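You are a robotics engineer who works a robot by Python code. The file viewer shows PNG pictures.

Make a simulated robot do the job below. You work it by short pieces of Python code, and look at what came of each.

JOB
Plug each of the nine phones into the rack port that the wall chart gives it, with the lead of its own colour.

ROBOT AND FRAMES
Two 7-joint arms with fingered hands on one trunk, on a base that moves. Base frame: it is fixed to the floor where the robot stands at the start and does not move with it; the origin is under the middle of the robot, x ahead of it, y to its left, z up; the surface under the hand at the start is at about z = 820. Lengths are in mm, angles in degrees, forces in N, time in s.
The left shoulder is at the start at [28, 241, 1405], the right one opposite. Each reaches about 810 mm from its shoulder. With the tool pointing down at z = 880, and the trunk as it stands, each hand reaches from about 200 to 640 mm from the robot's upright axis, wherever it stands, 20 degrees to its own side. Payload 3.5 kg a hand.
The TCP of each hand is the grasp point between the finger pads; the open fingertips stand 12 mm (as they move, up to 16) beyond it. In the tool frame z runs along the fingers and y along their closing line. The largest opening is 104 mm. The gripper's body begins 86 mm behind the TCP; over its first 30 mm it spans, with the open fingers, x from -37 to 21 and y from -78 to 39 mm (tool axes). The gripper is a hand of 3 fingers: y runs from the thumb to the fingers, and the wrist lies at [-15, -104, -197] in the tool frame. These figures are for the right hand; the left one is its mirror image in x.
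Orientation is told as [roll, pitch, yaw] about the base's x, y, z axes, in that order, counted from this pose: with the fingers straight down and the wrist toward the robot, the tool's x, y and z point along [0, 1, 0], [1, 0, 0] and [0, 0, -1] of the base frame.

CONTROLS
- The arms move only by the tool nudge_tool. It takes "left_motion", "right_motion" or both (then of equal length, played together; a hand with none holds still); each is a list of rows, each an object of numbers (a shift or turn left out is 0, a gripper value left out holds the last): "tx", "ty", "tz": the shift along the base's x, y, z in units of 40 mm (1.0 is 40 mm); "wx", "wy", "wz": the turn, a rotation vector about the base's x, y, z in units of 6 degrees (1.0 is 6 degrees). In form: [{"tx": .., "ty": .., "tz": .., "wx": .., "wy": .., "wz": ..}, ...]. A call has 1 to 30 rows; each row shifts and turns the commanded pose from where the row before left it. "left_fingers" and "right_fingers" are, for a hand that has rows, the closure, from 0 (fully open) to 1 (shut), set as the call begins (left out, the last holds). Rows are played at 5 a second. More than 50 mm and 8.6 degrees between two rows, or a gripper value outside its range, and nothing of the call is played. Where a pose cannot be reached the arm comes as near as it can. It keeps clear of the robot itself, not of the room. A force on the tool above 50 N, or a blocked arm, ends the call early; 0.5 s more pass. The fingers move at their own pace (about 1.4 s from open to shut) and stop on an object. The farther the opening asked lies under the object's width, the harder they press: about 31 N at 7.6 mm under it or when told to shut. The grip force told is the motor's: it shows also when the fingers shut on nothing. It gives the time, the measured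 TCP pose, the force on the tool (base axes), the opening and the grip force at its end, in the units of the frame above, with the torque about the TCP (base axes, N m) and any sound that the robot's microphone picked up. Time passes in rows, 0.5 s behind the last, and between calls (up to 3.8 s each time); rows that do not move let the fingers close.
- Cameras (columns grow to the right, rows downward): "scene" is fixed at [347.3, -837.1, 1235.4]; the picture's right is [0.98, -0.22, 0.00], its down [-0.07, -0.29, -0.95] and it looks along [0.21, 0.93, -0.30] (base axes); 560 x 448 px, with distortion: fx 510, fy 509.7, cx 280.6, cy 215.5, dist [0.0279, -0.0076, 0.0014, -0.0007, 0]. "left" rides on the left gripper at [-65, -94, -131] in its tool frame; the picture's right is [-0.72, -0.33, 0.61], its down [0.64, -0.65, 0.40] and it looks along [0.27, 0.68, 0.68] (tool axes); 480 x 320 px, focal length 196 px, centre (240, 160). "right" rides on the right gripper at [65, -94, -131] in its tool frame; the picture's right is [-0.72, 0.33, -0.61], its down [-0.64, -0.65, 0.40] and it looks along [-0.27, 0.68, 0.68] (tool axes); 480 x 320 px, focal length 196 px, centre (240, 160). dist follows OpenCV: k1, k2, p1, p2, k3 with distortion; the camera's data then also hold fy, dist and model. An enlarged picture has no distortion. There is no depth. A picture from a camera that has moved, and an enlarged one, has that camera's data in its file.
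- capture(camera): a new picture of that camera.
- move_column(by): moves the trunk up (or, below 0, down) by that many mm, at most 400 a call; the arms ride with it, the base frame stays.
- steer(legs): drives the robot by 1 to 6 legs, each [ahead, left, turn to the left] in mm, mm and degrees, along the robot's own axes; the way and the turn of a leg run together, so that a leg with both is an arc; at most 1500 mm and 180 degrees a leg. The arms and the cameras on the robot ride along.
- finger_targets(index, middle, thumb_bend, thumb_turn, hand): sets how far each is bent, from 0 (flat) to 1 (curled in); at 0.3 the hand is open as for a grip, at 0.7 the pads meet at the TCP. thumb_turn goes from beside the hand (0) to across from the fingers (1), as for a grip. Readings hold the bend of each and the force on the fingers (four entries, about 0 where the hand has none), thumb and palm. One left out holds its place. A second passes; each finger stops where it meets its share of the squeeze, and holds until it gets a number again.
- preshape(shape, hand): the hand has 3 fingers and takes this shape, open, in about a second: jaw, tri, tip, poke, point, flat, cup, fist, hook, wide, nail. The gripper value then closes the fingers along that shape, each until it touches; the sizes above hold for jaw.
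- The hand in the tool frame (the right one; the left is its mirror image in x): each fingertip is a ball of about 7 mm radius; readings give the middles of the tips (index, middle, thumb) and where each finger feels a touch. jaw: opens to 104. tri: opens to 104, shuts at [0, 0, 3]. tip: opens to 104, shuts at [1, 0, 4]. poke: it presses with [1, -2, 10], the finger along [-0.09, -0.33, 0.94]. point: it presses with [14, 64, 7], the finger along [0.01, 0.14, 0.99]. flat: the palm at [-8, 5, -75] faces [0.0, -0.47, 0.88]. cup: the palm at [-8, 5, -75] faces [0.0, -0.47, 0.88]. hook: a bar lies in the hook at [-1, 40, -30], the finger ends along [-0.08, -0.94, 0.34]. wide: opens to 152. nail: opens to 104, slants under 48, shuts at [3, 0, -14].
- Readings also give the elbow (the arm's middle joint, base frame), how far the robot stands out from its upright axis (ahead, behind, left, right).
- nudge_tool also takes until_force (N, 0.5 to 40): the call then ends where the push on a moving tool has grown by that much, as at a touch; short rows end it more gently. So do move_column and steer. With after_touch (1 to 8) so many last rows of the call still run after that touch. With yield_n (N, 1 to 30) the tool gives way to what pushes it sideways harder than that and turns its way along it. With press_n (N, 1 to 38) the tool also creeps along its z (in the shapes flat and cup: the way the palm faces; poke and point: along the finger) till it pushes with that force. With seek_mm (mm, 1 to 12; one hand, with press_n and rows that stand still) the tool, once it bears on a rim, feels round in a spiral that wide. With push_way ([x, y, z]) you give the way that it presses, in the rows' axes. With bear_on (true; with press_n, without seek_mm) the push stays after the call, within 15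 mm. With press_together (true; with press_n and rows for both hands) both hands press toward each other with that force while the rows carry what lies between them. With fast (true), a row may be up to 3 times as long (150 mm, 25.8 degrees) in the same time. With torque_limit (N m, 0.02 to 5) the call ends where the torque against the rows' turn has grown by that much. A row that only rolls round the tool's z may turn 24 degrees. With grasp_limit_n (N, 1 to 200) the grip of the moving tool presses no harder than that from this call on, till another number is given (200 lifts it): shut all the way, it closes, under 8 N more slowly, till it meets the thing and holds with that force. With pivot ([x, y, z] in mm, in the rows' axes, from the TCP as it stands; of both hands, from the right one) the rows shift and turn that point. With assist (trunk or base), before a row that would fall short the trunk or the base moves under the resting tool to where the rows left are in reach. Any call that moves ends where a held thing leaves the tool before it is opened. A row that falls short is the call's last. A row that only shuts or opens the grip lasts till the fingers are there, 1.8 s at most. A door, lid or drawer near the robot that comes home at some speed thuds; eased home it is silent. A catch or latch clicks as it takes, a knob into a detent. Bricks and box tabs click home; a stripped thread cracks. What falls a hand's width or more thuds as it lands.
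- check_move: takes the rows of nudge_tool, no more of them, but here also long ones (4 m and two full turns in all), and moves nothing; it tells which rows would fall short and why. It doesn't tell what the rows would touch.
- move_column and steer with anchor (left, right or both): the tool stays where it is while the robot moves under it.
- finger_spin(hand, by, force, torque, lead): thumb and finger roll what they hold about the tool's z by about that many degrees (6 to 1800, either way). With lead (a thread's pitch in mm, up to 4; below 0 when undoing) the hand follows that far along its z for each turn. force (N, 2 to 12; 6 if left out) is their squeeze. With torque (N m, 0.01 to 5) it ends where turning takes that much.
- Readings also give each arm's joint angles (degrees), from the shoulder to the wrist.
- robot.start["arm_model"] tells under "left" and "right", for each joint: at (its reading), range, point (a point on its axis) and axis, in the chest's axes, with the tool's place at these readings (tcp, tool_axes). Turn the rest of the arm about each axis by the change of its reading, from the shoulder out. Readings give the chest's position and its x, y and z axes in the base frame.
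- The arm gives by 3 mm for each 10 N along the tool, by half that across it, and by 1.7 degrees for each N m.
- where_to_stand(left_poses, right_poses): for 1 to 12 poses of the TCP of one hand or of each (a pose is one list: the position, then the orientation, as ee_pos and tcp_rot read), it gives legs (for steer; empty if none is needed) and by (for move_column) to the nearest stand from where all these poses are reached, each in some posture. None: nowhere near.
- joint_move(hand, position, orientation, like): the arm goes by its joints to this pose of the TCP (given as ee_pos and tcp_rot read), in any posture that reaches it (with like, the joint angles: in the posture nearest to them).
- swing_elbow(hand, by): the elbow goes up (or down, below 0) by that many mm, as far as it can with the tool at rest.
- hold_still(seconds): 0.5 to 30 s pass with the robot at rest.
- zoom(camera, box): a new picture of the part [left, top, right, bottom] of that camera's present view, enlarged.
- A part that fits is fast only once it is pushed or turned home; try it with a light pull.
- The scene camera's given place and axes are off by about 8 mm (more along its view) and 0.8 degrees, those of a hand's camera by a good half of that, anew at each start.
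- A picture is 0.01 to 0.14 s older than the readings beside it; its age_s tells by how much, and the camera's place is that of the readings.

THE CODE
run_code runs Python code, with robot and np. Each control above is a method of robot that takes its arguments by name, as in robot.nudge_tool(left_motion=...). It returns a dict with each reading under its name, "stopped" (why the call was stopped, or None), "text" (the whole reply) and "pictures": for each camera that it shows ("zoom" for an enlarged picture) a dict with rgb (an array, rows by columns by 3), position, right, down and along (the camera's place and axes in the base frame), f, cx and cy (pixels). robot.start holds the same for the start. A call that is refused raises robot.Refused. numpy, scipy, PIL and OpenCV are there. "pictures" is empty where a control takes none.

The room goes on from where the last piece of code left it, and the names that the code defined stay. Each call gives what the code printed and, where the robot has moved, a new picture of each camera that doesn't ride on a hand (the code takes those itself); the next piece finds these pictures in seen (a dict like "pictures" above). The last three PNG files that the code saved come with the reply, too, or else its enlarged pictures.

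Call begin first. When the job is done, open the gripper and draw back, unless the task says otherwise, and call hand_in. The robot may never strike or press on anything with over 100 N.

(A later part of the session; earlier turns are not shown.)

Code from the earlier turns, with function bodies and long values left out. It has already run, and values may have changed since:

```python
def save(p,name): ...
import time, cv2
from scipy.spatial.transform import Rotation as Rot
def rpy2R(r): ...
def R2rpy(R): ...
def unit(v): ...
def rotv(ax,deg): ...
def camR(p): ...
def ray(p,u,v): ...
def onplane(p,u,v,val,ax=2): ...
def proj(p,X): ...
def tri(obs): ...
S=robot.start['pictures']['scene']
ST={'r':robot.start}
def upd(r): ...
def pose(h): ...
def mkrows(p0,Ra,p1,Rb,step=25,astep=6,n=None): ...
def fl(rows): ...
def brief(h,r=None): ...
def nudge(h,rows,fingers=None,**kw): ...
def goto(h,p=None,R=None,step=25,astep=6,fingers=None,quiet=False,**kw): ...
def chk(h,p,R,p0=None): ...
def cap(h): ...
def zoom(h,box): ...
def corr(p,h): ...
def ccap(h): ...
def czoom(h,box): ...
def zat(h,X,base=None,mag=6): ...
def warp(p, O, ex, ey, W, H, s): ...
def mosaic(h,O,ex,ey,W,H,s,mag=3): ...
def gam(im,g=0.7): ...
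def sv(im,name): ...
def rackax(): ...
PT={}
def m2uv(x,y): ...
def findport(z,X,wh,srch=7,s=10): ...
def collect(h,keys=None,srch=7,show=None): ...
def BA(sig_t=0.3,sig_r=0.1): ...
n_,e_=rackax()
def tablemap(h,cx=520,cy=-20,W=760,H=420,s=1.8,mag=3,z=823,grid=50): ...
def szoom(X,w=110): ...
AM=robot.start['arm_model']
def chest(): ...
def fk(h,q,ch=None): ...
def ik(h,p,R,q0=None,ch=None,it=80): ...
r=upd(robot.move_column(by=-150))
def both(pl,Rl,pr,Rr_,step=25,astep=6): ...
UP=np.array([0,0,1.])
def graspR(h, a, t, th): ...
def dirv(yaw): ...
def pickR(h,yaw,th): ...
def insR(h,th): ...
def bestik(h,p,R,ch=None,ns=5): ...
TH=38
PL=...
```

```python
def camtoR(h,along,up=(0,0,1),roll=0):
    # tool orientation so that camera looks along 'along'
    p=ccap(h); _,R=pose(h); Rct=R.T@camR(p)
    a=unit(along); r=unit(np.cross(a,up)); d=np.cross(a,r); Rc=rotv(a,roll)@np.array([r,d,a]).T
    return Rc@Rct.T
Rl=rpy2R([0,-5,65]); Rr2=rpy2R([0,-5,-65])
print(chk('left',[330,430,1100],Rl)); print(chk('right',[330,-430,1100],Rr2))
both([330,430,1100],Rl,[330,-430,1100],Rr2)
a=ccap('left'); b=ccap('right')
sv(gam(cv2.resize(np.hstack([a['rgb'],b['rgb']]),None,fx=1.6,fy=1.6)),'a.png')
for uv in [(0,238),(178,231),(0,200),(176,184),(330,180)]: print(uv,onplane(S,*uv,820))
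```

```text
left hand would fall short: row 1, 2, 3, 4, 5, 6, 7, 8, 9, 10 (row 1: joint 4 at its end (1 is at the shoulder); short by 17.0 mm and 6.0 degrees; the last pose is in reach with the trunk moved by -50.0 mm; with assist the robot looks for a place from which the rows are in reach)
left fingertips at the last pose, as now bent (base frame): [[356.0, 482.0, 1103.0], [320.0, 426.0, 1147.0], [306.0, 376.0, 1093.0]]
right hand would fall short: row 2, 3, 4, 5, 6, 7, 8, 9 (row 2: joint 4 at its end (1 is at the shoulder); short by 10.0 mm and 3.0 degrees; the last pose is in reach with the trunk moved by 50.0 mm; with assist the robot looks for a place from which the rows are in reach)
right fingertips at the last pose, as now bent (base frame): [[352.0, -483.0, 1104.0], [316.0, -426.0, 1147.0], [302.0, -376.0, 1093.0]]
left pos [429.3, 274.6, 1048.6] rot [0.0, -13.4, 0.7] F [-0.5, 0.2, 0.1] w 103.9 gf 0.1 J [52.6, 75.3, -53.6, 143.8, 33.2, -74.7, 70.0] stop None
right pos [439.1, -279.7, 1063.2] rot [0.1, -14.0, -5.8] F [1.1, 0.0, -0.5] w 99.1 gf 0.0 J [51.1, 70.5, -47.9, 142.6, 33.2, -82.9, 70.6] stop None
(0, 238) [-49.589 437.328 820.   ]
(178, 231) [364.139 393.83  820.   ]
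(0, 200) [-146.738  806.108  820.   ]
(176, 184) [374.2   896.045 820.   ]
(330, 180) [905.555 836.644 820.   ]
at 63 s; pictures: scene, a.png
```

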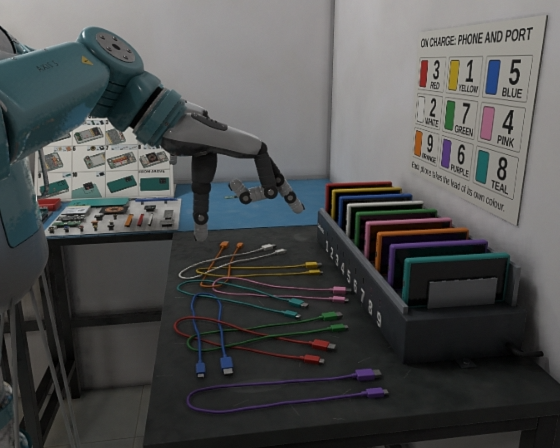

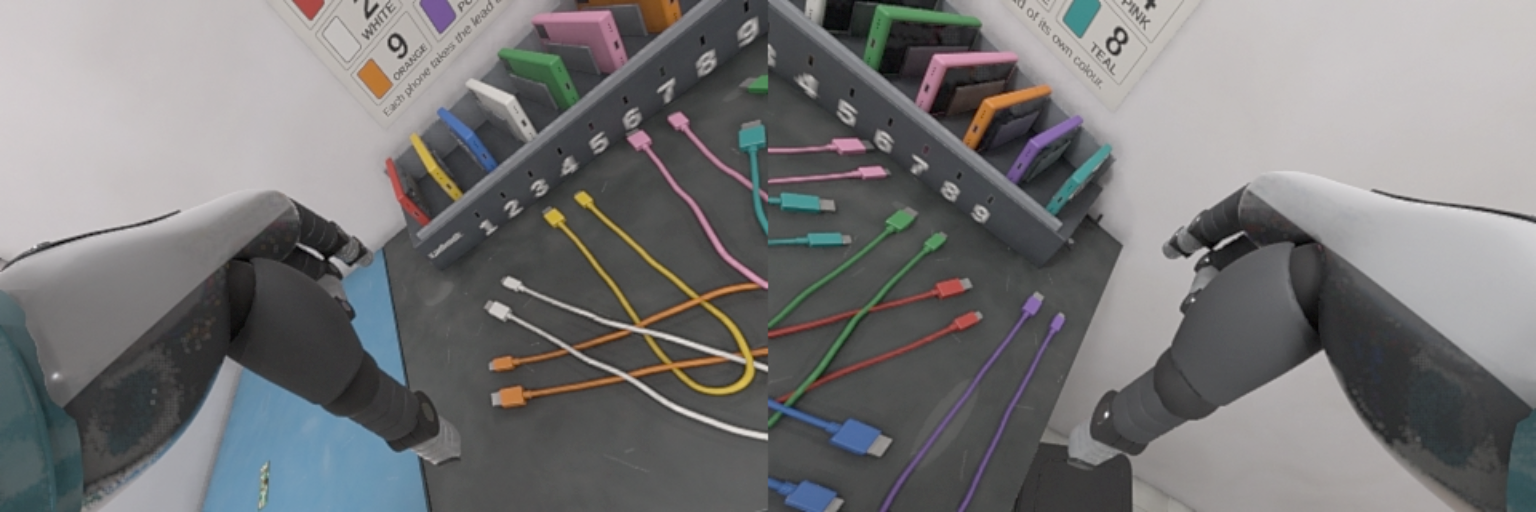

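```python
both([540,330,1050],rpy2R([0,-15,10]),[540,-330,1050],rpy2R([0,-15,-10]))
Rl=rpy2R([0,0,75]); Rr2=rpy2R([0,0,-75])
pl,pr=[380,580,1050],[380,-580,1050]
t1,t2=chk('left',pl,Rl),chk('right',pr,Rr2); print(t1,t2)
if t1.startswith('every') and t2.startswith('every'): both(pl,Rl,pr,Rr2)
a=ccap('left'); b=ccap('right')
sv(gam(cv2.resize(np.hstack([a['rgb'],b['rgb']]),None,fx=1.6,fy=1.6)),'a.png')
```

```text
left pos [540.6, 330.0, 1052.7] rot [0.1, -14.8, 10.0] F [0.9, 0.4, -0.2] w 103.9 gf 0.1 J [58.8, 64.6, -54.0, 118.3, 33.3, -71.7, 62.0] stop None
right pos [538.9, -327.3, 1047.3] rot [0.0, -15.0, -10.2] F [0.4, -0.4, 0.8] w 99.1 gf 0.1 J [53.4, 63.0, -48.1, 118.6, 31.8, -72.9, 60.1] stop None
every row is in reach
left fingertips at the last pose, as now bent (base frame): [[395.0, 635.0, 1048.0], [370.0, 578.0, 1096.0], [364.0, 521.0, 1047.0]] every row is in reach
right fingertips at the last pose, as now bent (base frame): [[397.0, -638.0, 1051.0], [371.0, -579.0, 1100.0], [366.0, -523.0, 1051.0]]
left pos [380.7, 577.8, 1049.7] rot [-0.2, -0.2, 74.9] F [0.4, 0.0, -0.3] w 103.9 gf 0.2 J [49.5, 94.0, -47.9, 111.6, 54.2, -88.6, 95.8] stop None
right pos [383.4, -579.1, 1053.4] rot [0.3, -0.3, -75.3] F [0.5, -0.1, -0.5] w 99.1 gf 0.0 J [42.5, 93.8, -40.4, 111.1, 54.5, -89.1, 95.6] stop None
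at 67 s; pictures: scene, a.png
```

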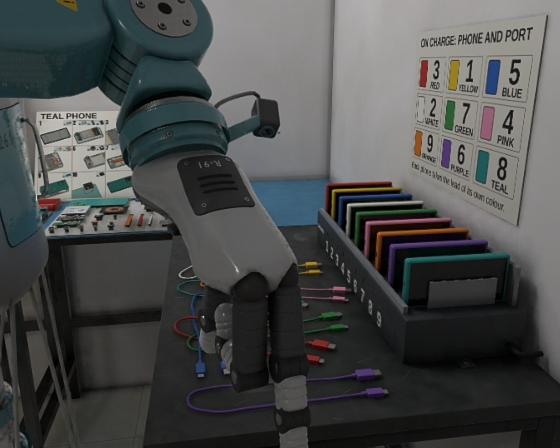

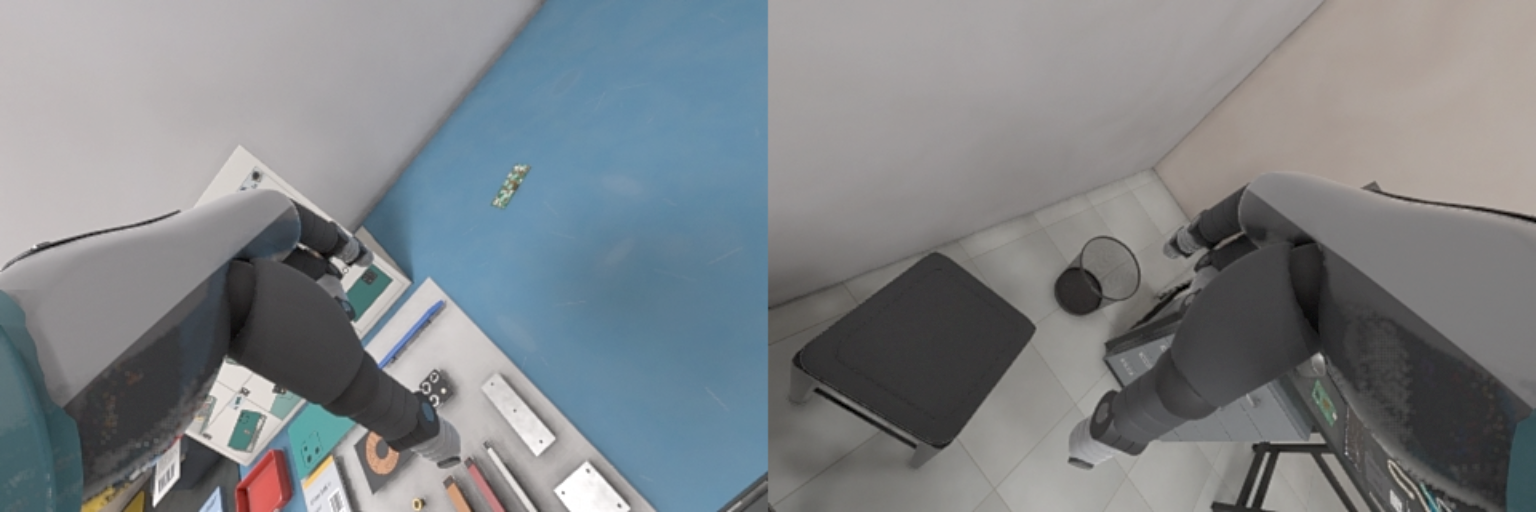

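```python
b1=b
Rr2=rpy2R([-25,15,-110]); pr=[250,-560,1000]
for Rr2,pr in [(rpy2R([0,20,-110]),[220,-600,1000]),(rpy2R([0,10,-100]),[250,-620,1020])]:
    t2=chk('right',pr,Rr2); print(t2)
    if t2.startswith('every'): goto('right',pr,Rr2); break
b2=ccap('right'); sv(gam(cv2.resize(b2['rgb'],None,fx=2,fy=2)),'a.png')
def floor(p,z):
    im,m=warp(p,[200,-600,z],[0,-1,0],[-1,0,0],1600,1400,0.45); im[~m]=0; im=gam(im)
    for y in range(-1400,201,200): u=int((200-y)*0.45); cv2.line(im,(u,0),(u,630),(255,255,0),1); cv2.putText(im,str(y),(u+2,12),0,0.4,(255,255,0))
    for x in range(-400,901,200): v=int((900-x)*0.45); cv2.line(im,(0,v),(720,v),(255,255,0),1); cv2.putText(im,str(x),(2,v-2),0,0.4,(255,255,0))
    return im
sv(np.hstack([floor(b1,0),floor(b2,0)]),'b.png')
print(ST['r']['stands out'])
```

```text
every row is in reach
right fingertips at the last pose, as now bent (base frame): [[200.0, -653.0, 977.0], [206.0, -610.0, 1045.0], [238.0, -548.0, 1018.0]]
right pos [219.5, -600.9, 1001.5] rot [0.3, 20.1, -110.0] F [0.3, -0.6, 0.0] w 99.1 gf 0.2 J [48.3, 119.7, -71.2, 113.3, 84.0, -65.8, 112.5] stop None
[432.0, 240.0, 645.0, 668.0]
at 69 s; pictures: scene, a.png, b.png
```

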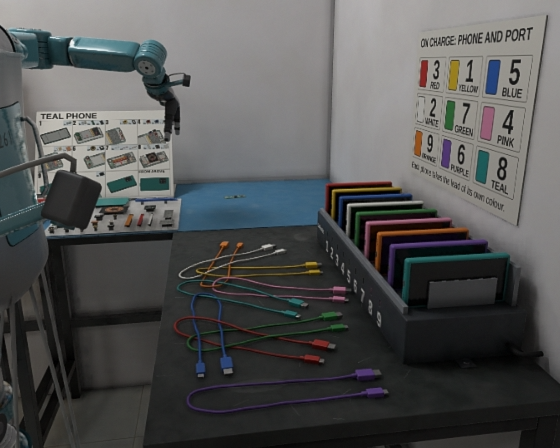

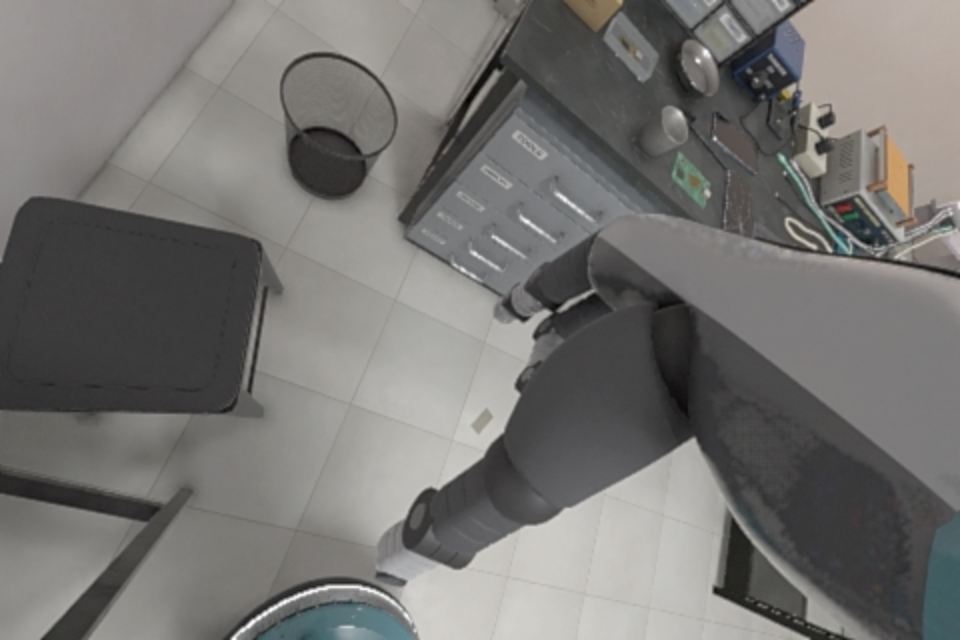

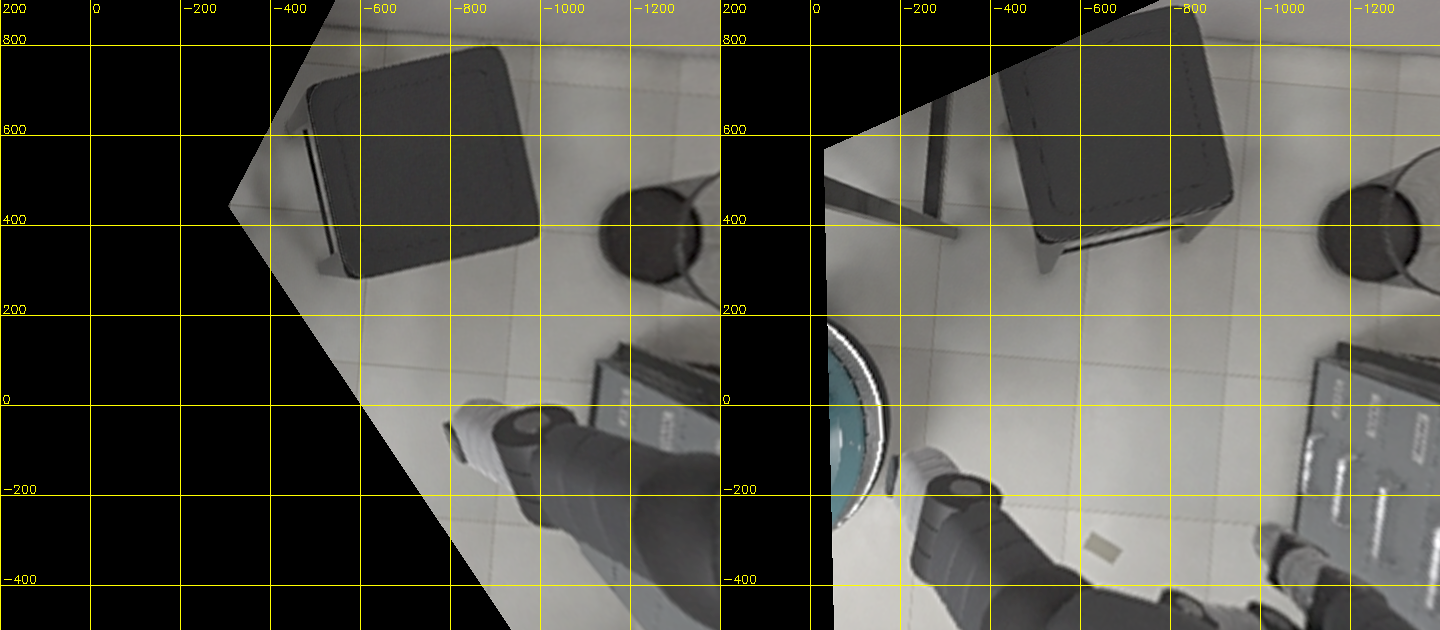

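```python
both([420,520,1050],rpy2R([0,-5,50]),[400,-540,1030],rpy2R([0,-5,-70]))
goto('left',[540,330,1050],rpy2R([0,-15,10]))
Rg=pickR('right',-6,40); print(R2rpy(Rg))
pg=np.array([595,-311,826.])
print(chk('right',pg+[0,0,110],Rg))
```

```text
left pos [419.3, 522.1, 1050.6] rot [0.1, -4.9, 50.3] F [-1.1, 0.0, -0.4] w 103.9 gf 0.1 J [48.3, 92.3, -47.7, 119.5, 47.4, -78.6, 84.3] stop None
right pos [398.1, -540.1, 1029.6] rot [-0.4, -4.9, -69.9] F [0.9, -1.1, -0.8] w 99.1 gf 0.0 J [43.5, 87.7, -44.9, 117.3, 44.2, -92.6, 99.7] stop None
left pos [539.0, 329.5, 1050.6] rot [0.2, -14.9, 10.0] F [0.2, 0.4, 0.3] w 103.9 gf 0.1 J [58.4, 65.0, -53.6, 118.9, 33.2, -71.7, 62.1] stop None
[ 50.   0. -96.]
every row is in reach
right fingertips at the last pose, as now bent (base frame): [[592.0, -371.0, 934.0], [556.0, -304.0, 958.0], [604.0, -253.0, 933.0]]
at 74 s; pictures: scene
```

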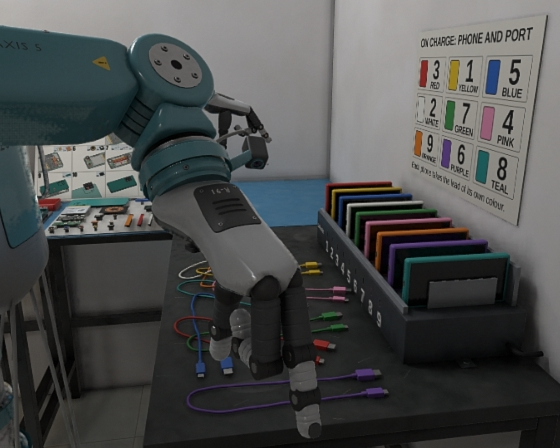

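```python
goto('right',pg+[0,0,110],Rg,fingers=0.68)
print(ST['r']['right_fingertips'],ST['r']['right_elbow'])
b=ccap('right')
zA1=zat('right',[601,-271,824],b); zC1=zat('right',[597,-311,823],b)
goto('right',pg+[-25,25,40],Rg)
b2=ccap('right')
zA2=zat('right',[601,-271,824],b2); zC2=zat('right',[597,-311,823],b2)
sv(gam(np.hstack([b['rgb'],b2['rgb']])),'a.png')
sv(gam(np.vstack([np.hstack([zA1['rgb'],zC1['rgb']]),np.hstack([zA2['rgb'],zC2['rgb']])])),'b.png')
sv(gam(szoom(pg+[-30,0,40],130)['rgb'],0.6),'c.png')
```

```text
right pos [599.3, -311.6, 934.5] rot [49.7, -0.5, -95.9] F [0.8, 0.8, 0.0] w 33.2 gf 0.1 J [46.0, 31.4, -57.0, 90.6, -9.5, -96.8, 154.5] stop None
[[-0.2, 23.5, 4.0], [-9.2, -3.8, -47.1], [-0.1, -24.4, 2.7]] [240.4, -377.4, 1060.7]
right pos [566.4, -287.1, 867.7] rot [50.3, 0.5, -95.8] F [0.1, -0.2, -0.4] w 33.2 gf 0.0 J [33.2, 24.4, -50.5, 87.4, -22.4, -92.1, 156.5] stop None
at 78 s; pictures: scene, a.png, b.png, c.png
```

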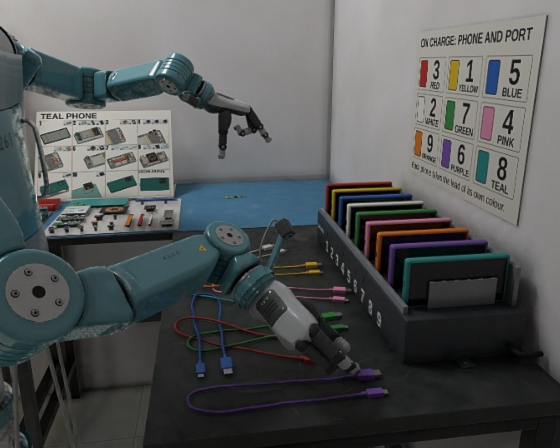

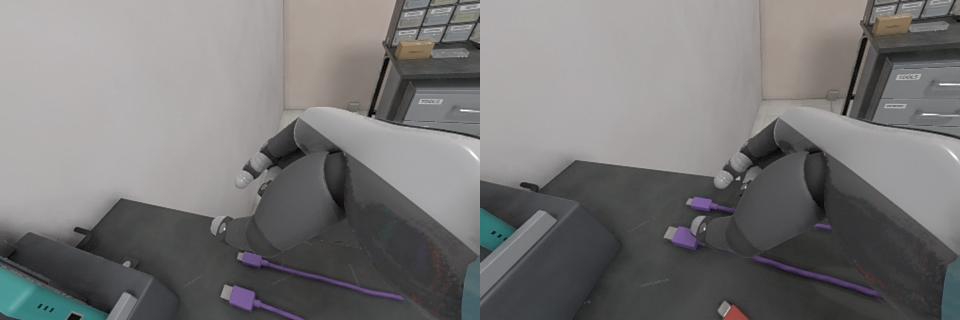

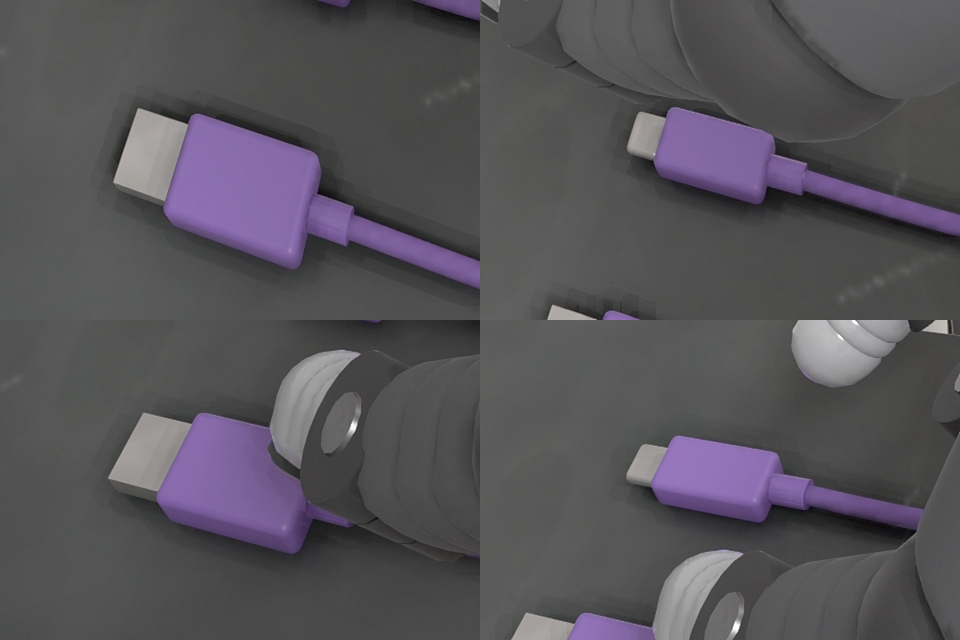

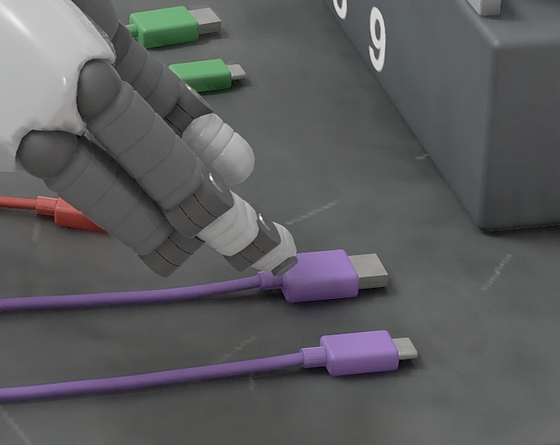

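```python
from scipy.spatial import ConvexHull
def fib(n):
    i=np.arange(n)+0.5; ph=np.arccos(1-2*i/n); th=np.pi*(1+5**0.5)*i
    return np.stack([np.cos(th)*np.sin(ph),np.sin(th)*np.sin(ph),np.cos(ph)],1)
SPH=np.vstack([fib(200),np.eye(3),-np.eye(3)])
CORN=np.array([[i,j,k] for i in(-1,1) for j in(-1,1) for k in(-1,1)],float)
def rbox(c,h,r):
    if r<=0: return np.array(c)+CORN*h
    sg=np.where(SPH>=0,1,-1); P=sg*(np.array(h)-r)+SPH*r
    for ax in range(3):
        for s in(-1,1):
            d=np.zeros(3); d[ax]=s; P=np.vstack([P,CORN[CORN[:,ax]==s]*(np.array(h)-r)+d*r])
    return np.array(c)+P
DIM={'A':dict(Lb=24,Wb=16.5,Tb=8,rb=1.5,Ls=10,Ws=12,Ts=4.5,rs=0,Lr=7,rr=2.8),'C':dict(Lb=22,Wb=12,Tb=6.5,rb=1.5,Ls=6,Ws=8.3,Ts=2.6,rs=0.8,Lr=7,rr=2.8)}
def parts(d):
    body=rbox([0,0,0],[d['Lb']/2,d['Wb']/2,d['Tb']/2],d['rb'])
    shell=rbox([d['Lb']/2+d['Ls']/2-0.5,0,0],[d['Ls']/2+0.5,d['Ws']/2,d['Ts']/2],d['rs'])
    a=np.linspace(0,2*np.pi,20,endpoint=False); c=np.stack([0*a,np.cos(a)*d['rr'],np.sin(a)*d['rr']],1)
    rel=np.vstack([c+[-d['Lb']/2,0,0],c+[-d['Lb']/2-d['Lr'],0,0]])
    return [body,shell,rel]
def hulls(z,T,d):
    out=[]
    for P in parts(d):
        uv=proj(z,P@T[1].T+T[0]); hi=ConvexHull(uv).vertices; out.append((uv,hi))
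    return out
def inside(uv,hi,q,mar=0):
    A=uv[hi]; B=np.roll(A,-1,0); e=B-A; nrm=np.stack([e[:,1],-e[:,0]],1); nrm/=np.linalg.norm(nrm,axis=1)[:,None]+1e-9
    return (np.einsum('qej,ej->qe',q[:,None]-A[None],nrm)<mar).all(1)
def contour(z,T,d,sp=3.0):
    H=hulls(z,T,d); out=[]
    for k,(uv,hi) in enumerate(H):
        A=uv[hi]; B=np.roll(A,-1,0); ln=np.linalg.norm(B-A,axis=1); cum=np.concatenate([[0],np.cumsum(ln)])
        s=np.arange(0,cum[-1],sp); j=np.searchsorted(cum,s,side='right')-1; f=(s-cum[j])/ln[j]
        q=A[j]+(B[j]-A[j])*f[:,None]; e=(B-A)[j]/ln[j][:,None]; nrm=np.stack([e[:,1],-e[:,0]],1)
        ok=np.ones(len(q),bool)
        front=(T[1][:,0]@(z['position']-T[0]))>d['Lb']/2
        if k==0:
            ok&=~inside(*H[2],q,2)
            if front: ok&=~inside(*H[1],q,2)
        else: ok&=~inside(*H[0],q,3)
        if k==2:
            ax=proj(z,np.array([T[0],T[0]+T[1][:,0]])); ax=unit(ax[1]-ax[0]); ok&=abs(nrm@ax)<0.35
        out.append((hi[j][ok],np.roll(hi,-1)[j][ok],f[ok],q[ok],nrm[ok]))
    return out
def feat(z):
    if 'feat' not in z:
        lab=cv2.cvtColor(gam(z['rgb'],0.8).astype(np.float32)/255,cv2.COLOR_RGB2Lab); z['feat']=cv2.GaussianBlur(lab,(0,0),0.7)
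    return z['feat']
def samp(im,q):
    q=(q-0.5).astype(np.float32); return cv2.remap(im,q[...,0],q[...,1],cv2.INTER_LINEAR,borderMode=cv2.BORDER_REPLICATE)
COL={}
HUE=dict(red=32,orange=58,yellow=93,green=143,teal=190,blue=282,purple=313,pink=348)
def colmask(lab,col):
    C=np.hypot(lab[...,1],lab[...,2]); hue=np.degrees(np.arctan2(lab[...,2],lab[...,1]))
    if col=='white': return np.clip((lab[...,0]-52)/8,0,1)*np.clip((14-C)/4,0,1)
    dh=abs((hue-HUE[col]+180)%360-180); return np.clip((C-9)/6,0,1)*np.clip((22-dh)/6,0,1)
def edges(z,T,d,col,rg):
    lab=feat(z); out=[]; ts=np.arange(-rg-3,rg+3.01,0.5)
    for k,(i0,i1,f,q,nrm) in enumerate(contour(z,T,d)):
        if len(q)==0: continue
        Q=q[:,None]+nrm[:,None]*ts[None,:,None]; pr=samp(lab,Q); cm=colmask(pr,col)
        C=np.hypot(pr[...,1],pr[...,2]); g=np.zeros(pr.shape[:2])
        if k!=1 and col!='white':
            g[:,2:-2]=C[:,:-4]-C[:,4:]; g[:,6:-6]*=cm[:,:-12]*(1-cm[:,12:]); thr=4
        elif k!=1:
            g[:,2:-2]=pr[:,:-4,0]-pr[:,4:,0]; thr=4
        else:
            g[:,2:-2]=abs(pr[:,:-4,0]-pr[:,4:,0]); g[:,6:-6]*=np.clip((16-C[:,:-12])/4,0,1); thr=3
        g[:,:6]=0; g[:,-6:]=0
        gs=np.minimum(g,25+0.1*g)*np.exp(-0.5*(ts/(rg*1.0))**2); j=gs.argmax(1); ar=np.arange(len(j)); gm=g[ar,j]
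        j=np.clip(j,1,len(ts)-2); den=g[ar,j-1]-2*g[ar,j]+g[ar,j+1]; off=np.clip(np.where(den<-1e-6,0.5*(g[ar,j-1]-g[ar,j+1])/np.minimum(den,-1e-6),0),-1,1)
        t=ts[j]+off*0.5; h,w=lab.shape[:2]
        ok=(gm>thr)&(q[:,0]>4)&(q[:,0]<w-4)&(q[:,1]>4)&(q[:,1]<h-4)
        if z.get('occ') is not None: ok&=samp(z['occ'],q[:,None])[:,0]<0.5
        out.append((k,i0[ok],i1[ok],f[ok],(q+nrm*t[:,None])[ok],nrm[ok]))
    return out
def fitplug(zs,T,kind,col,prior=(20,20,20,30,30,30),dims=(),rgs=(14,10,7,4,3,2),T0=None):
    d=dict(DIM[kind]); T=(np.array(T[0],float),T[1].copy()); T0=T0 or T; prior=np.array(prior,float)
    for rg in rgs:
        E=[edges(z,T,d,col,rg) for z in zs]
        def mk(x):
            dd=dict(d)
            for i,k in enumerate(dims): dd[k]=d[k]+x[6+i]
            return (T[0]+T[1]@x[:3],T[1]@Rot.from_rotvec(x[3:6],degrees=True).as_matrix()),dd
        P0=parts(d)
        def res(x):
            Tn,dd=mk(x); Ps=parts(dd) if dims else P0; r=[]
            for z,e in zip(zs,E):
                for k,i0,i1,f,q,nrm in e:
                    X=Ps[k][i0]*(1-f[:,None])+Ps[k][i1]*f[:,None]; r.append(((proj(z,X@Tn[1].T+Tn[0])-q)*nrm).sum(1))
            return np.concatenate(r)
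        def pres(x):
            Tn,dd=mk(x); return np.concatenate([np.concatenate([T0[1].T@(Tn[0]-T0[0]),Rot.from_matrix(T0[1].T@Tn[1]).as_rotvec(degrees=True)])/prior*3,x[6:]*0.5])
        x=np.zeros(6+len(dims))
        for it in range(3):
            r=res(x); w=1/(1+(r/(0.25*rg+0.2))**2); F=lambda x:np.concatenate([res(x)*np.sqrt(w),pres(x)])
            f0=F(x); J=np.stack([(F(x+1e-3*np.eye(len(x))[i])-f0)/1e-3 for i in range(len(x))],1); x=x-np.linalg.lstsq(J,f0,rcond=None)[0]
        r=res(x); T,d=mk(x)
    sd=np.sqrt(np.diag(np.linalg.inv(J.T@J)))*3
    return T,d,dict(n=len(r),inl=int((abs(r)<1).sum()),med=round(float(np.median(abs(r))),2),sd=np.round(sd[:6],2))
def overlay(z,T,kind,d=None,size=None):
    im=gam(z['rgb']).copy()
    for (i0,i1,f,q,nrm),c in zip(contour(z,T,d or DIM[kind],5),[(0,255,0),(255,0,0),(0,255,255)]):
        for u,v in q: cv2.circle(im,(int((u-0.5)*16),int((v-0.5)*16)),12,c,-1,cv2.LINE_AA,4)
    return im
def flatT(x,y,z,yaw): a=dirv(yaw); return np.array([x,y,z],float),np.array([a,np.cross(UP,a),UP]).T
def Tdesc(T):
    a=T[1][:,0]; return dict(c=np.round(T[0],2).tolist(),yaw=round(np.degrees(np.arctan2(a[1],a[0])),1),pitch_up=round(np.degrees(np.arcsin(a[2])),1),roll=round(np.degrees(np.arctan2(T[1][2,1],T[1][2,2])),1))
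cA,e=tri([(zA1,245,185),(zA2,238,158)]); cC,e2=tri([(zC1,236,150),(zC2,238,152)]); print(cA,e,cC,e2)
TA,dA,i1=fitplug([zA1,zA2],flatT(*(cA-[0,0,2]),-5),'A','purple',dims=('Lb','Wb','Tb','Ls','Ws','Ts','rr','rb'))
TC,dC,i2=fitplug([zC1,zC2],flatT(*(cC-[0,0,2]),-5),'C','purple',dims=('Lb','Wb','Tb','Ls','Ws','Ts','rr','rb'))
print(Tdesc(TA),dA,i1); print(Tdesc(TC),dC,i2)
sv(np.vstack([np.hstack([overlay(zA1,TA,'A',dA),overlay(zC1,TC,'C',dC)]),np.hstack([overlay(zA2,TA,'A',dA),overlay(zC2,TC,'C',dC)])]),'b.png')
```

```text
[ 600.707 -271.572  824.628] [0.69, 0.69] [ 598.196 -313.008  822.485] [0.03, 0.03]
{'c': [601.05, -272.25, 821.21], 'yaw': np.float64(-5.1), 'pitch_up': np.float64(0.4), 'roll': np.float64(-0.1)} {'Lb': np.float64(24.39239112225581), 'Wb': np.float64(16.423064537462693), 'Tb': np.float64(8.718053570557913), 'rb': np.float64(1.7040323319196733), 'Ls': np.float64(10.060676647112343), 'Ws': np.float64(11.671449717537797), 'Ts': np.float64(5.18622647319875), 'rs': 0, 'Lr': 7, 'rr': np.float64(2.8086849531308493)} {'n': 415, 'inl': 390, 'med': 0.24, 'sd': array([0.11, 0.08, 0.29, 1.78, 1.5 , 0.35])}
{'c': [598.39, -312.52, 821.19], 'yaw': np.float64(-5.3), 'pitch_up': np.float64(-0.3), 'roll': np.float64(-2.5)} {'Lb': np.float64(22.473173572439645), 'Wb': np.float64(12.50439068148906), 'Tb': np.float64(7.332378323969677), 'rb': np.float64(1.8747218070109384), 'Ls': np.float64(6.542765032534353), 'Ws': np.float64(8.090657025607308), 'Ts': np.float64(2.566760860849225), 'rs': 0.8, 'Lr': 7, 'rr': np.float64(2.8023321738258935)} {'n': 316, 'inl': 316, 'med': 0.14, 'sd': array([0.13, 0.13, 0.29, 3.34, 1.48, 0.64])}
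at 78 s; pictures: b.png
```

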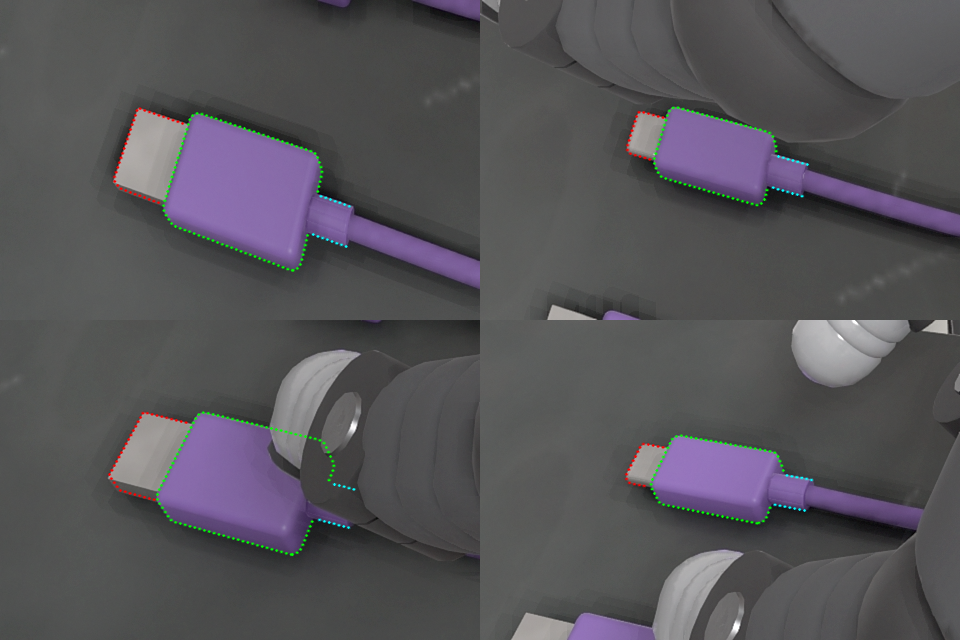

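```python
DIM['A'].update(Lb=24.4,Wb=16.4,Tb=8.4,rb=1.7,Ls=10,Ws=12,Ts=4.6); DIM['C'].update(Lb=22.4,Wb=12.4,Tb=7.3,rb=1.8,Ls=6.5,Ws=8.2,Ts=2.6)
def settle(t=0.5): return upd(robot.hold_still(seconds=t))
brief('right'); settle(); brief('right'); settle(); brief('right')
def go(h,p=None,R=None,tol=0.7,quiet=False,**kw):
    p0,Ra=pose(h); p=p0 if p is None else np.array(p,float); R=Ra if R is None else R
    r=goto(h,p,R,quiet=True,**kw)
    if r['stopped']: return r
    settle(); kw.pop('fingers',None)
    for i in range(2):
        p0,Ra=pose(h); e=np.linalg.norm(p0-p); ea=np.degrees(np.linalg.norm(Rot.from_matrix(R@Ra.T).as_rotvec()))
        if tol is None or (e<tol and ea<0.6) or e>12: break
        r=goto(h,p,R,quiet=True); settle()
    if not quiet: brief(h); 
    if np.linalg.norm(pose(h)[0]-p)>3: print('  OFF by',pose(h)[0]-p, r['text'][:300])
    return ST['r']
TH=33
TIP=np.array([0,0,3.8])
Rg=pickR('right',-5.3,TH); c=np.array([598.4,-312.5,821.1])
print(chk('right',c+[0,0,20]-Rg@TIP,Rg))
go('right',c+[0,0,22]-Rg@TIP,Rg,fingers=0.76)
z=zat('right',c); T,d,i=fitplug([z],flatT(*c,-5.3),'C','purple',prior=(10,10,0.1,0.1,0.1,10)); print(Tdesc(T),i)
sv(overlay(z,T,'C'),'a.png'); sv(gam(szoom(c+[-30,0,20],100)['rgb'],0.6),'b.png'); print(ST['r']['right_fingertips'],ST['r']['right_elbow'])
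```

```text
right pos [566.4, -287.1, 867.7] rot [50.3, 0.5, -95.8] F [0.1, -0.2, -0.4] w 33.2 gf 0.0 J [33.2, 24.4, -50.5, 87.4, -22.4, -92.1, 156.5] stop None
right pos [566.4, -287.0, 867.7] rot [50.3, 0.5, -95.8] F [-0.5, -0.5, 0.3] w 33.2 gf 0.1 J [33.2, 24.5, -50.5, 87.5, -22.4, -92.1, 156.5] stop None
right pos [566.3, -287.1, 867.7] rot [50.3, 0.5, -95.8] F [0.2, 0.9, -0.4] w 33.2 gf 0.0 J [33.2, 24.5, -50.5, 87.5, -22.4, -92.1, 156.4] stop None
every row is in reach
right fingertips at the last pose, as now bent (base frame): [[598.0, -335.0, 839.0], [553.0, -303.0, 859.0], [602.0, -287.0, 839.0]]
right pos [595.2, -311.7, 846.5] rot [57.1, 0.0, -95.4] F [-0.2, 0.6, -0.4] w 25.9 gf 0.1 J [30.9, 21.0, -44.7, 75.4, -32.6, -78.3, 161.8] stop None
{'c': [599.48, -312.29, 821.1], 'yaw': np.float64(-5.0), 'pitch_up': np.float64(0.0), 'roll': np.float64(-0.0)} {'n': 69, 'inl': 63, 'med': 0.21, 'sd': array([0.21, 0.1 , 0.1 , 0.1 , 0.1 , 0.56])}
[[0.4, 18.2, 3.2], [-9.2, -4.1, -48.1], [-0.3, -21.9, 2.8]] [196.0, -330.3, 1001.4]
at 83 s; pictures: scene, a.png, b.png
```

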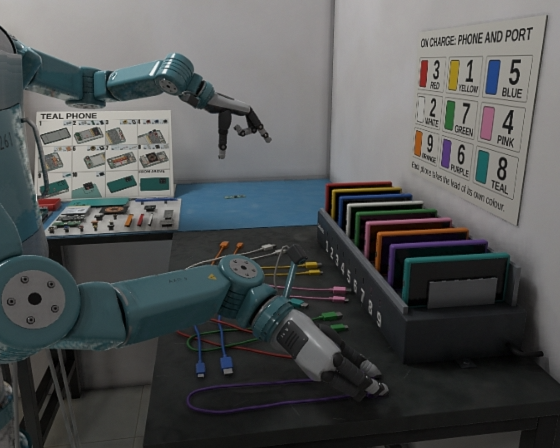

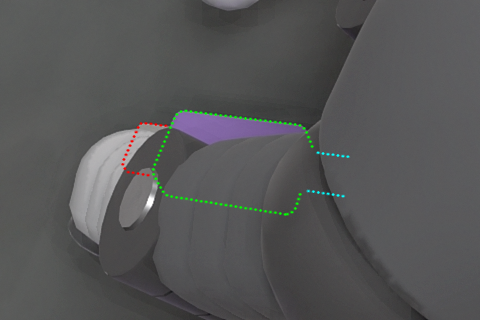

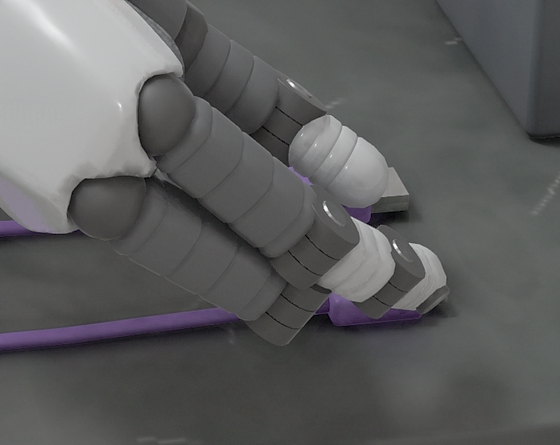

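```python
def tips(h):
    f=np.array(ST['r'][h+'_fingertips']); return f[0],f[2]
def tipmid(h):
    a,b=tips(h); p,R=pose(h); return p+R@((a+b)/2)
def mv(h,d,n=None,step=10,fingers=None,**kw):
    d=np.array(d,float); n=n or int(max(1,np.ceil(np.linalg.norm(d)/step)))
    return nudge(h,[dict(tx=d[0]/40/n,ty=d[1]/40/n,tz=d[2]/40/n)]*n,fingers,**kw)
nudge('right',[{}]*2,0.8); print(tips('right'))
m=tipmid('right'); print(m)
c=np.array([598.6,-312.4,821.1])
go('right',pose('right')[0]+(c+[0,0,10]-m),Rg); print(tipmid('right'))
r=mv('right',[0,0,-10],n=10,until_force=2); print(r['text']); print(tipmid('right'))
z=zat('right',c); sv(gam(z['rgb']),'a.png'); sv(gam(szoom(c+[-30,0,20],100)['rgb'],0.6),'b.png')
```

```text
(array([-0.1, 15.3,  2.8]), array([  0.7, -13.4,   2.4]))
[ 597.546 -312.667  845.34 ]
right pos [596.0, -311.9, 833.0] rot [56.8, 0.1, -95.1] F [-0.2, 0.2, 0.1] w 19.8 gf 0.0 J [29.4, 18.7, -41.6, 72.5, -35.6, -75.1, 161.3] stop None
[ 599.346 -312.044  830.99 ]
clock: 88.5
left_ee_pos: [537.8, 329.1, 1050.8]
left_tcp_rot: [0.1, -14.9, 10.1]
left_wrist_force: [0.3, -0.3, 0.6]
left_torque: [0.0, -0.02, -0.04]
left_grip_width: 103.9
left_gripper_force: 0.0
left_shape: tip
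left_bend: [0.3, 0.93, 0.3, 0.97]
left_finger forces: [0.1, 0.1, 0.1, 0.0, 0.0, 0.0]
left_fingertips: [[0.3, 57.4, 1.6], [8.8, -3.5, -47.6], [-0.3, -59.6, 1.7]]
left_joint angles: [58.3, 65.1, -53.6, 118.9, 33.2, -71.6, 62.2]
left_elbow: [180.2, 503.9, 1178.5]
right_ee_pos: [597.4, -311.5, 829.2]
right_tcp_rot: [56.8, 0.1, -95.1]
right_wrist_force: [0.3, -0.3, 0.6]
right_torque: [0.01, 0.0, 0.03]
right_grip_width: 21.3
right_gripper_force: 0.1
right_shape: tip
right_bend: [0.62, 0.93, 0.62, 1.0]
right_finger forces: [0.2, 0.0, 0.0, 0.0, 0.7, 0.1]
right_fingertips: [[0.1, 17.1, 4.4], [-9.0, -3.2, -46.7], [0.6, -18.0, 2.8]]
right_touch: [-, -, [-5.8, -19.6, 12.4]]
right_joint angles: [29.4, 18.4, -41.6, 71.8, -35.8, -74.7, 161.6]
right_elbow: [192.9, -316.0, 995.1]
right joints allow a turn about the tool's z of: [220.0, -220.0]
trunk travel left (down, up): [-349.0, 405.0]
robot x, y, heading: [3.3, -3.9, 0.1]
stands out: [614.0, 240.0, 578.0, 394.0]
chest position: [33.6, 0.6, 1255.6]
chest axes: [[0.9958, 0.0, -0.0914], [0.0, 1.0, 0.0], [0.0914, 0.0, 0.9958]]
stopped in row 5 (right hand): the force on the tool changed by as much as was asked; the commanded pose now lies on the row's line, as far along as the tool got
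[ 600.632 -311.334  827.522]
at 88 s; pictures: scene, a.png, b.png
```

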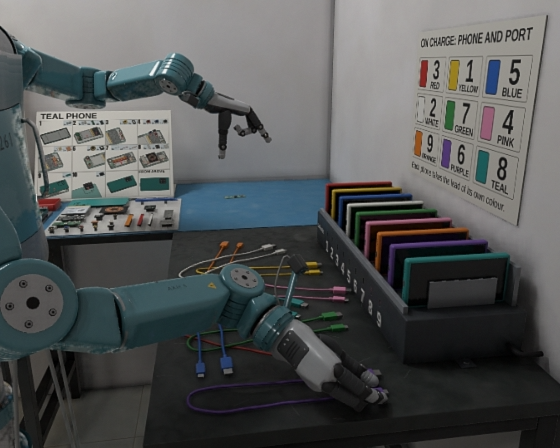

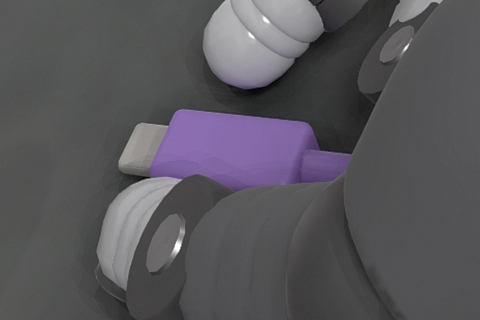

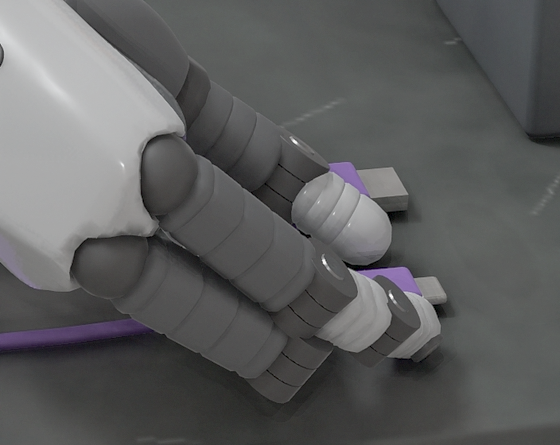

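```python
mv('right',[-1.5,-0.8,0],n=1)
def short(h,r=None):
    r=r or ST['r']; print(h,r[h+'_ee_pos'],'F',r[h+'_wrist_force'],'T',r[h+'_torque'],'w',r[h+'_grip_width'],'gf',r[h+'_gripper_force'],'ff',r[h+'_finger forces'],'tips',r[h+'_fingertips'][0],r[h+'_fingertips'][2],'touch',r.get(h+'_touch'),'stop',r['stopped'], [l for l in r['text'].split('\n') if 'sound' in l or 'heard' in l])
short('right')
nudge('right',[{}]*4,1.0,grasp_limit_n=10); short('right')
z0=zat('right',c)
mv('right',[0,0,15],n=5); short('right')
z=zat('right',tipmid('right'))
T,d,i=fitplug([z],flatT(*(tipmid('right')-[0,0,6]),-5.3),'C','purple',prior=(5,2,3,10,15,5)); print(Tdesc(T),i)
p,R=pose('right'); print('in tool',R.T@(T[0]-p), T[0]-tipmid('right'))
sv(np.hstack([gam(z0['rgb']),overlay(z,T,'C')]),'a.png'); sv(gam(szoom(c+[-30,0,20],100)['rgb'],0.6),'b.png')
```

```text
right [595.5, -311.5, 831.3] F [-0.6, -0.5, 2.2] T [0.0, -0.03, 0.0] w 20.9 gf 0.0 ff [0.2, 0.1, 0.0, 0.0, 1.6, 0.1] tips [0.1, 17.1, 4.4] [-0.4, -19.2, 3.1] touch [None, None, [-5.0, -19.5, 12.3]] stop None []
right [595.2, -311.9, 831.2] F [1.6, -0.6, 2.3] T [-0.02, -0.02, -0.02] w 8.2 gf 10.0 ff [8.4, 0.1, 0.1, 0.0, 8.4, 0.0] tips [1.0, 9.1, 2.6] [1.1, -11.7, 3.0] touch [[-0.4, 5.9, 5.6], None, [-0.5, -6.7, 5.3]] stop None []
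right [594.6, -312.3, 842.0] F [0.1, -0.4, 0.2] T [-0.01, -0.01, -0.02] w 0.4 gf 4.7 ff [0.0, 0.0, 0.0, 0.0, 0.0, 0.1] tips [1.0, 3.8, 4.2] [-0.6, -6.0, 3.0] touch None stop stopped in row 5 (right hand): the held thing left the tool; the commanded pose is now the measured one []
{'c': [597.78, -311.24, 833.83], 'yaw': np.float64(-4.9), 'pitch_up': np.float64(-2.4), 'roll': np.float64(0.2)} {'n': 2, 'inl': 1, 'med': 1.76, 'sd': array([ 4.99,  1.75,  2.56,  9.96, 12.01,  4.8 ])}
in tool [-5.199 -1.334  7.006] [-0.041  0.238 -6.383]
at 92 s; pictures: scene, a.png, b.png
```

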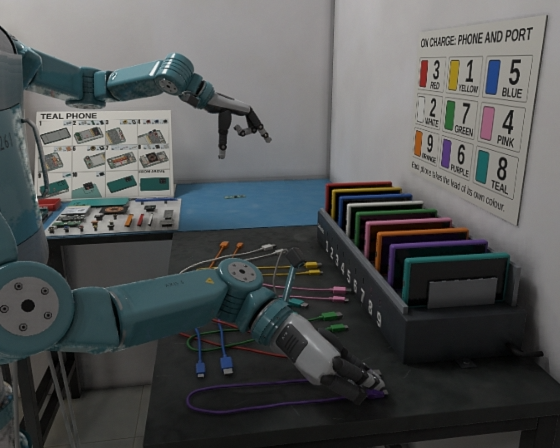

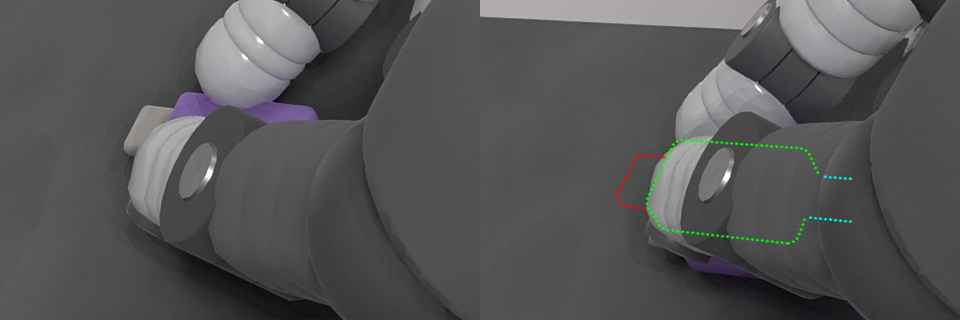

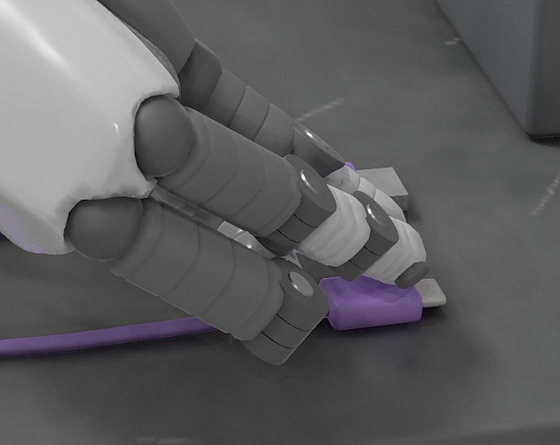

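```python
def look(h,c,yaw,kind,col,th=None,name='a.png'):
    z=zat(h,c); T,d,i=fitplug([z],flatT(c[0],c[1],ZP[kind],yaw),kind,col,prior=(10,10,0.1,0.1,0.1,10),rgs=(20,14,10,7,4,3,2)); print(Tdesc(T),i)
    if name: sv(overlay(z,T,kind),name)
    return T,z
ZP={'A':821.6,'C':821.1}
nudge('right',[{}]*3,0.78)
go('right',c+[-25,22,42],Rg)
T,z=look('right',c,-5,'C','purple'); c=T[0]; yw=Tdesc(T)['yaw']; Rg=pickR('right',yw,TH)
go('right',c+[0,0,16]-Rg@TIP,Rg); short('right')
r=mv('right',[0,0,-10],n=10,until_force=2); short('right')
r=nudge('right',[{}]*8,press_n=6,push_way=[0,0,-1]); short('right')
z0=zat('right',c); s0=szoom(c+[-30,0,20],100)
r=nudge('right',[{}]*8,1.0,press_n=6,push_way=[0,0,-1],grasp_limit_n=8); short('right')
z1=zat('right',c); s1=szoom(c+[-30,0,20],100)
sv(gam(np.hstack([z0['rgb'],z1['rgb']])),'b.png'); sv(gam(np.hstack([s0['rgb'],s1['rgb']]),0.6),'c.png')
```

```text
right pos [574.4, -290.5, 861.4] rot [57.1, 0.1, -95.0] F [-0.4, -1.1, -0.3] w 23.7 gf 0.0 J [26.0, 19.0, -40.9, 83.9, -36.7, -82.6, 156.9] stop None
{'c': [598.6, -314.83, 821.1], 'yaw': np.float64(-3.6), 'pitch_up': np.float64(0.0), 'roll': np.float64(-0.0)} {'n': 141, 'inl': 118, 'med': 0.31, 'sd': array([0.13, 0.11, 0.1 , 0.1 , 0.1 , 0.42])}
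right pos [595.7, -315.7, 839.0] rot [57.1, -0.3, -93.5] F [-0.4, -0.1, -0.1] w 23.7 gf 0.0 J [28.1, 19.6, -40.1, 75.0, -36.1, -74.0, 159.1] stop None
right [595.7, -315.7, 839.0] F [-0.4, -0.1, -0.1] T [-0.02, 0.01, -0.02] w 23.7 gf 0.0 ff [0.0, 0.0, 0.0, 0.1, 0.0, 0.0] tips [0.0, 18.7, 2.3] [-0.5, -19.0, 3.1] touch None stop None []
right [594.8, -314.0, 830.8] F [-0.1, -0.6, 2.7] T [0.02, -0.01, -0.01] w 23.9 gf 0.0 ff [0.1, 0.0, 0.0, 0.0, 1.7, 0.0] tips [0.0, 18.7, 2.3] [0.6, -19.1, 3.0] touch [None, None, [-4.1, -21.7, 12.1]] stop None []
right [595.8, -313.3, 831.5] F [0.2, -0.9, 6.6] T [0.07, -0.03, 0.01] w 23.5 gf 0.1 ff [0.7, 0.0, 0.1, 0.1, 5.4, 0.0] tips [-0.3, 18.6, 4.3] [0.6, -19.1, 3.0] touch [[-5.1, 18.3, 10.7], None, [-5.0, -20.9, 11.3]] stop None []
right [595.7, -314.7, 829.3] F [1.0, -0.1, 5.8] T [-0.07, -0.02, 0.04] w 5.5 gf 8.0 ff [10.9, 0.0, 0.1, 0.0, 8.5, 0.1] tips [0.6, 10.0, 3.3] [2.6, -10.7, 2.7] touch [[-0.3, 7.8, 5.2], None, [-0.3, -6.9, 3.6]] stop None []
at 107 s; pictures: scene, a.png, b.png, c.png
```

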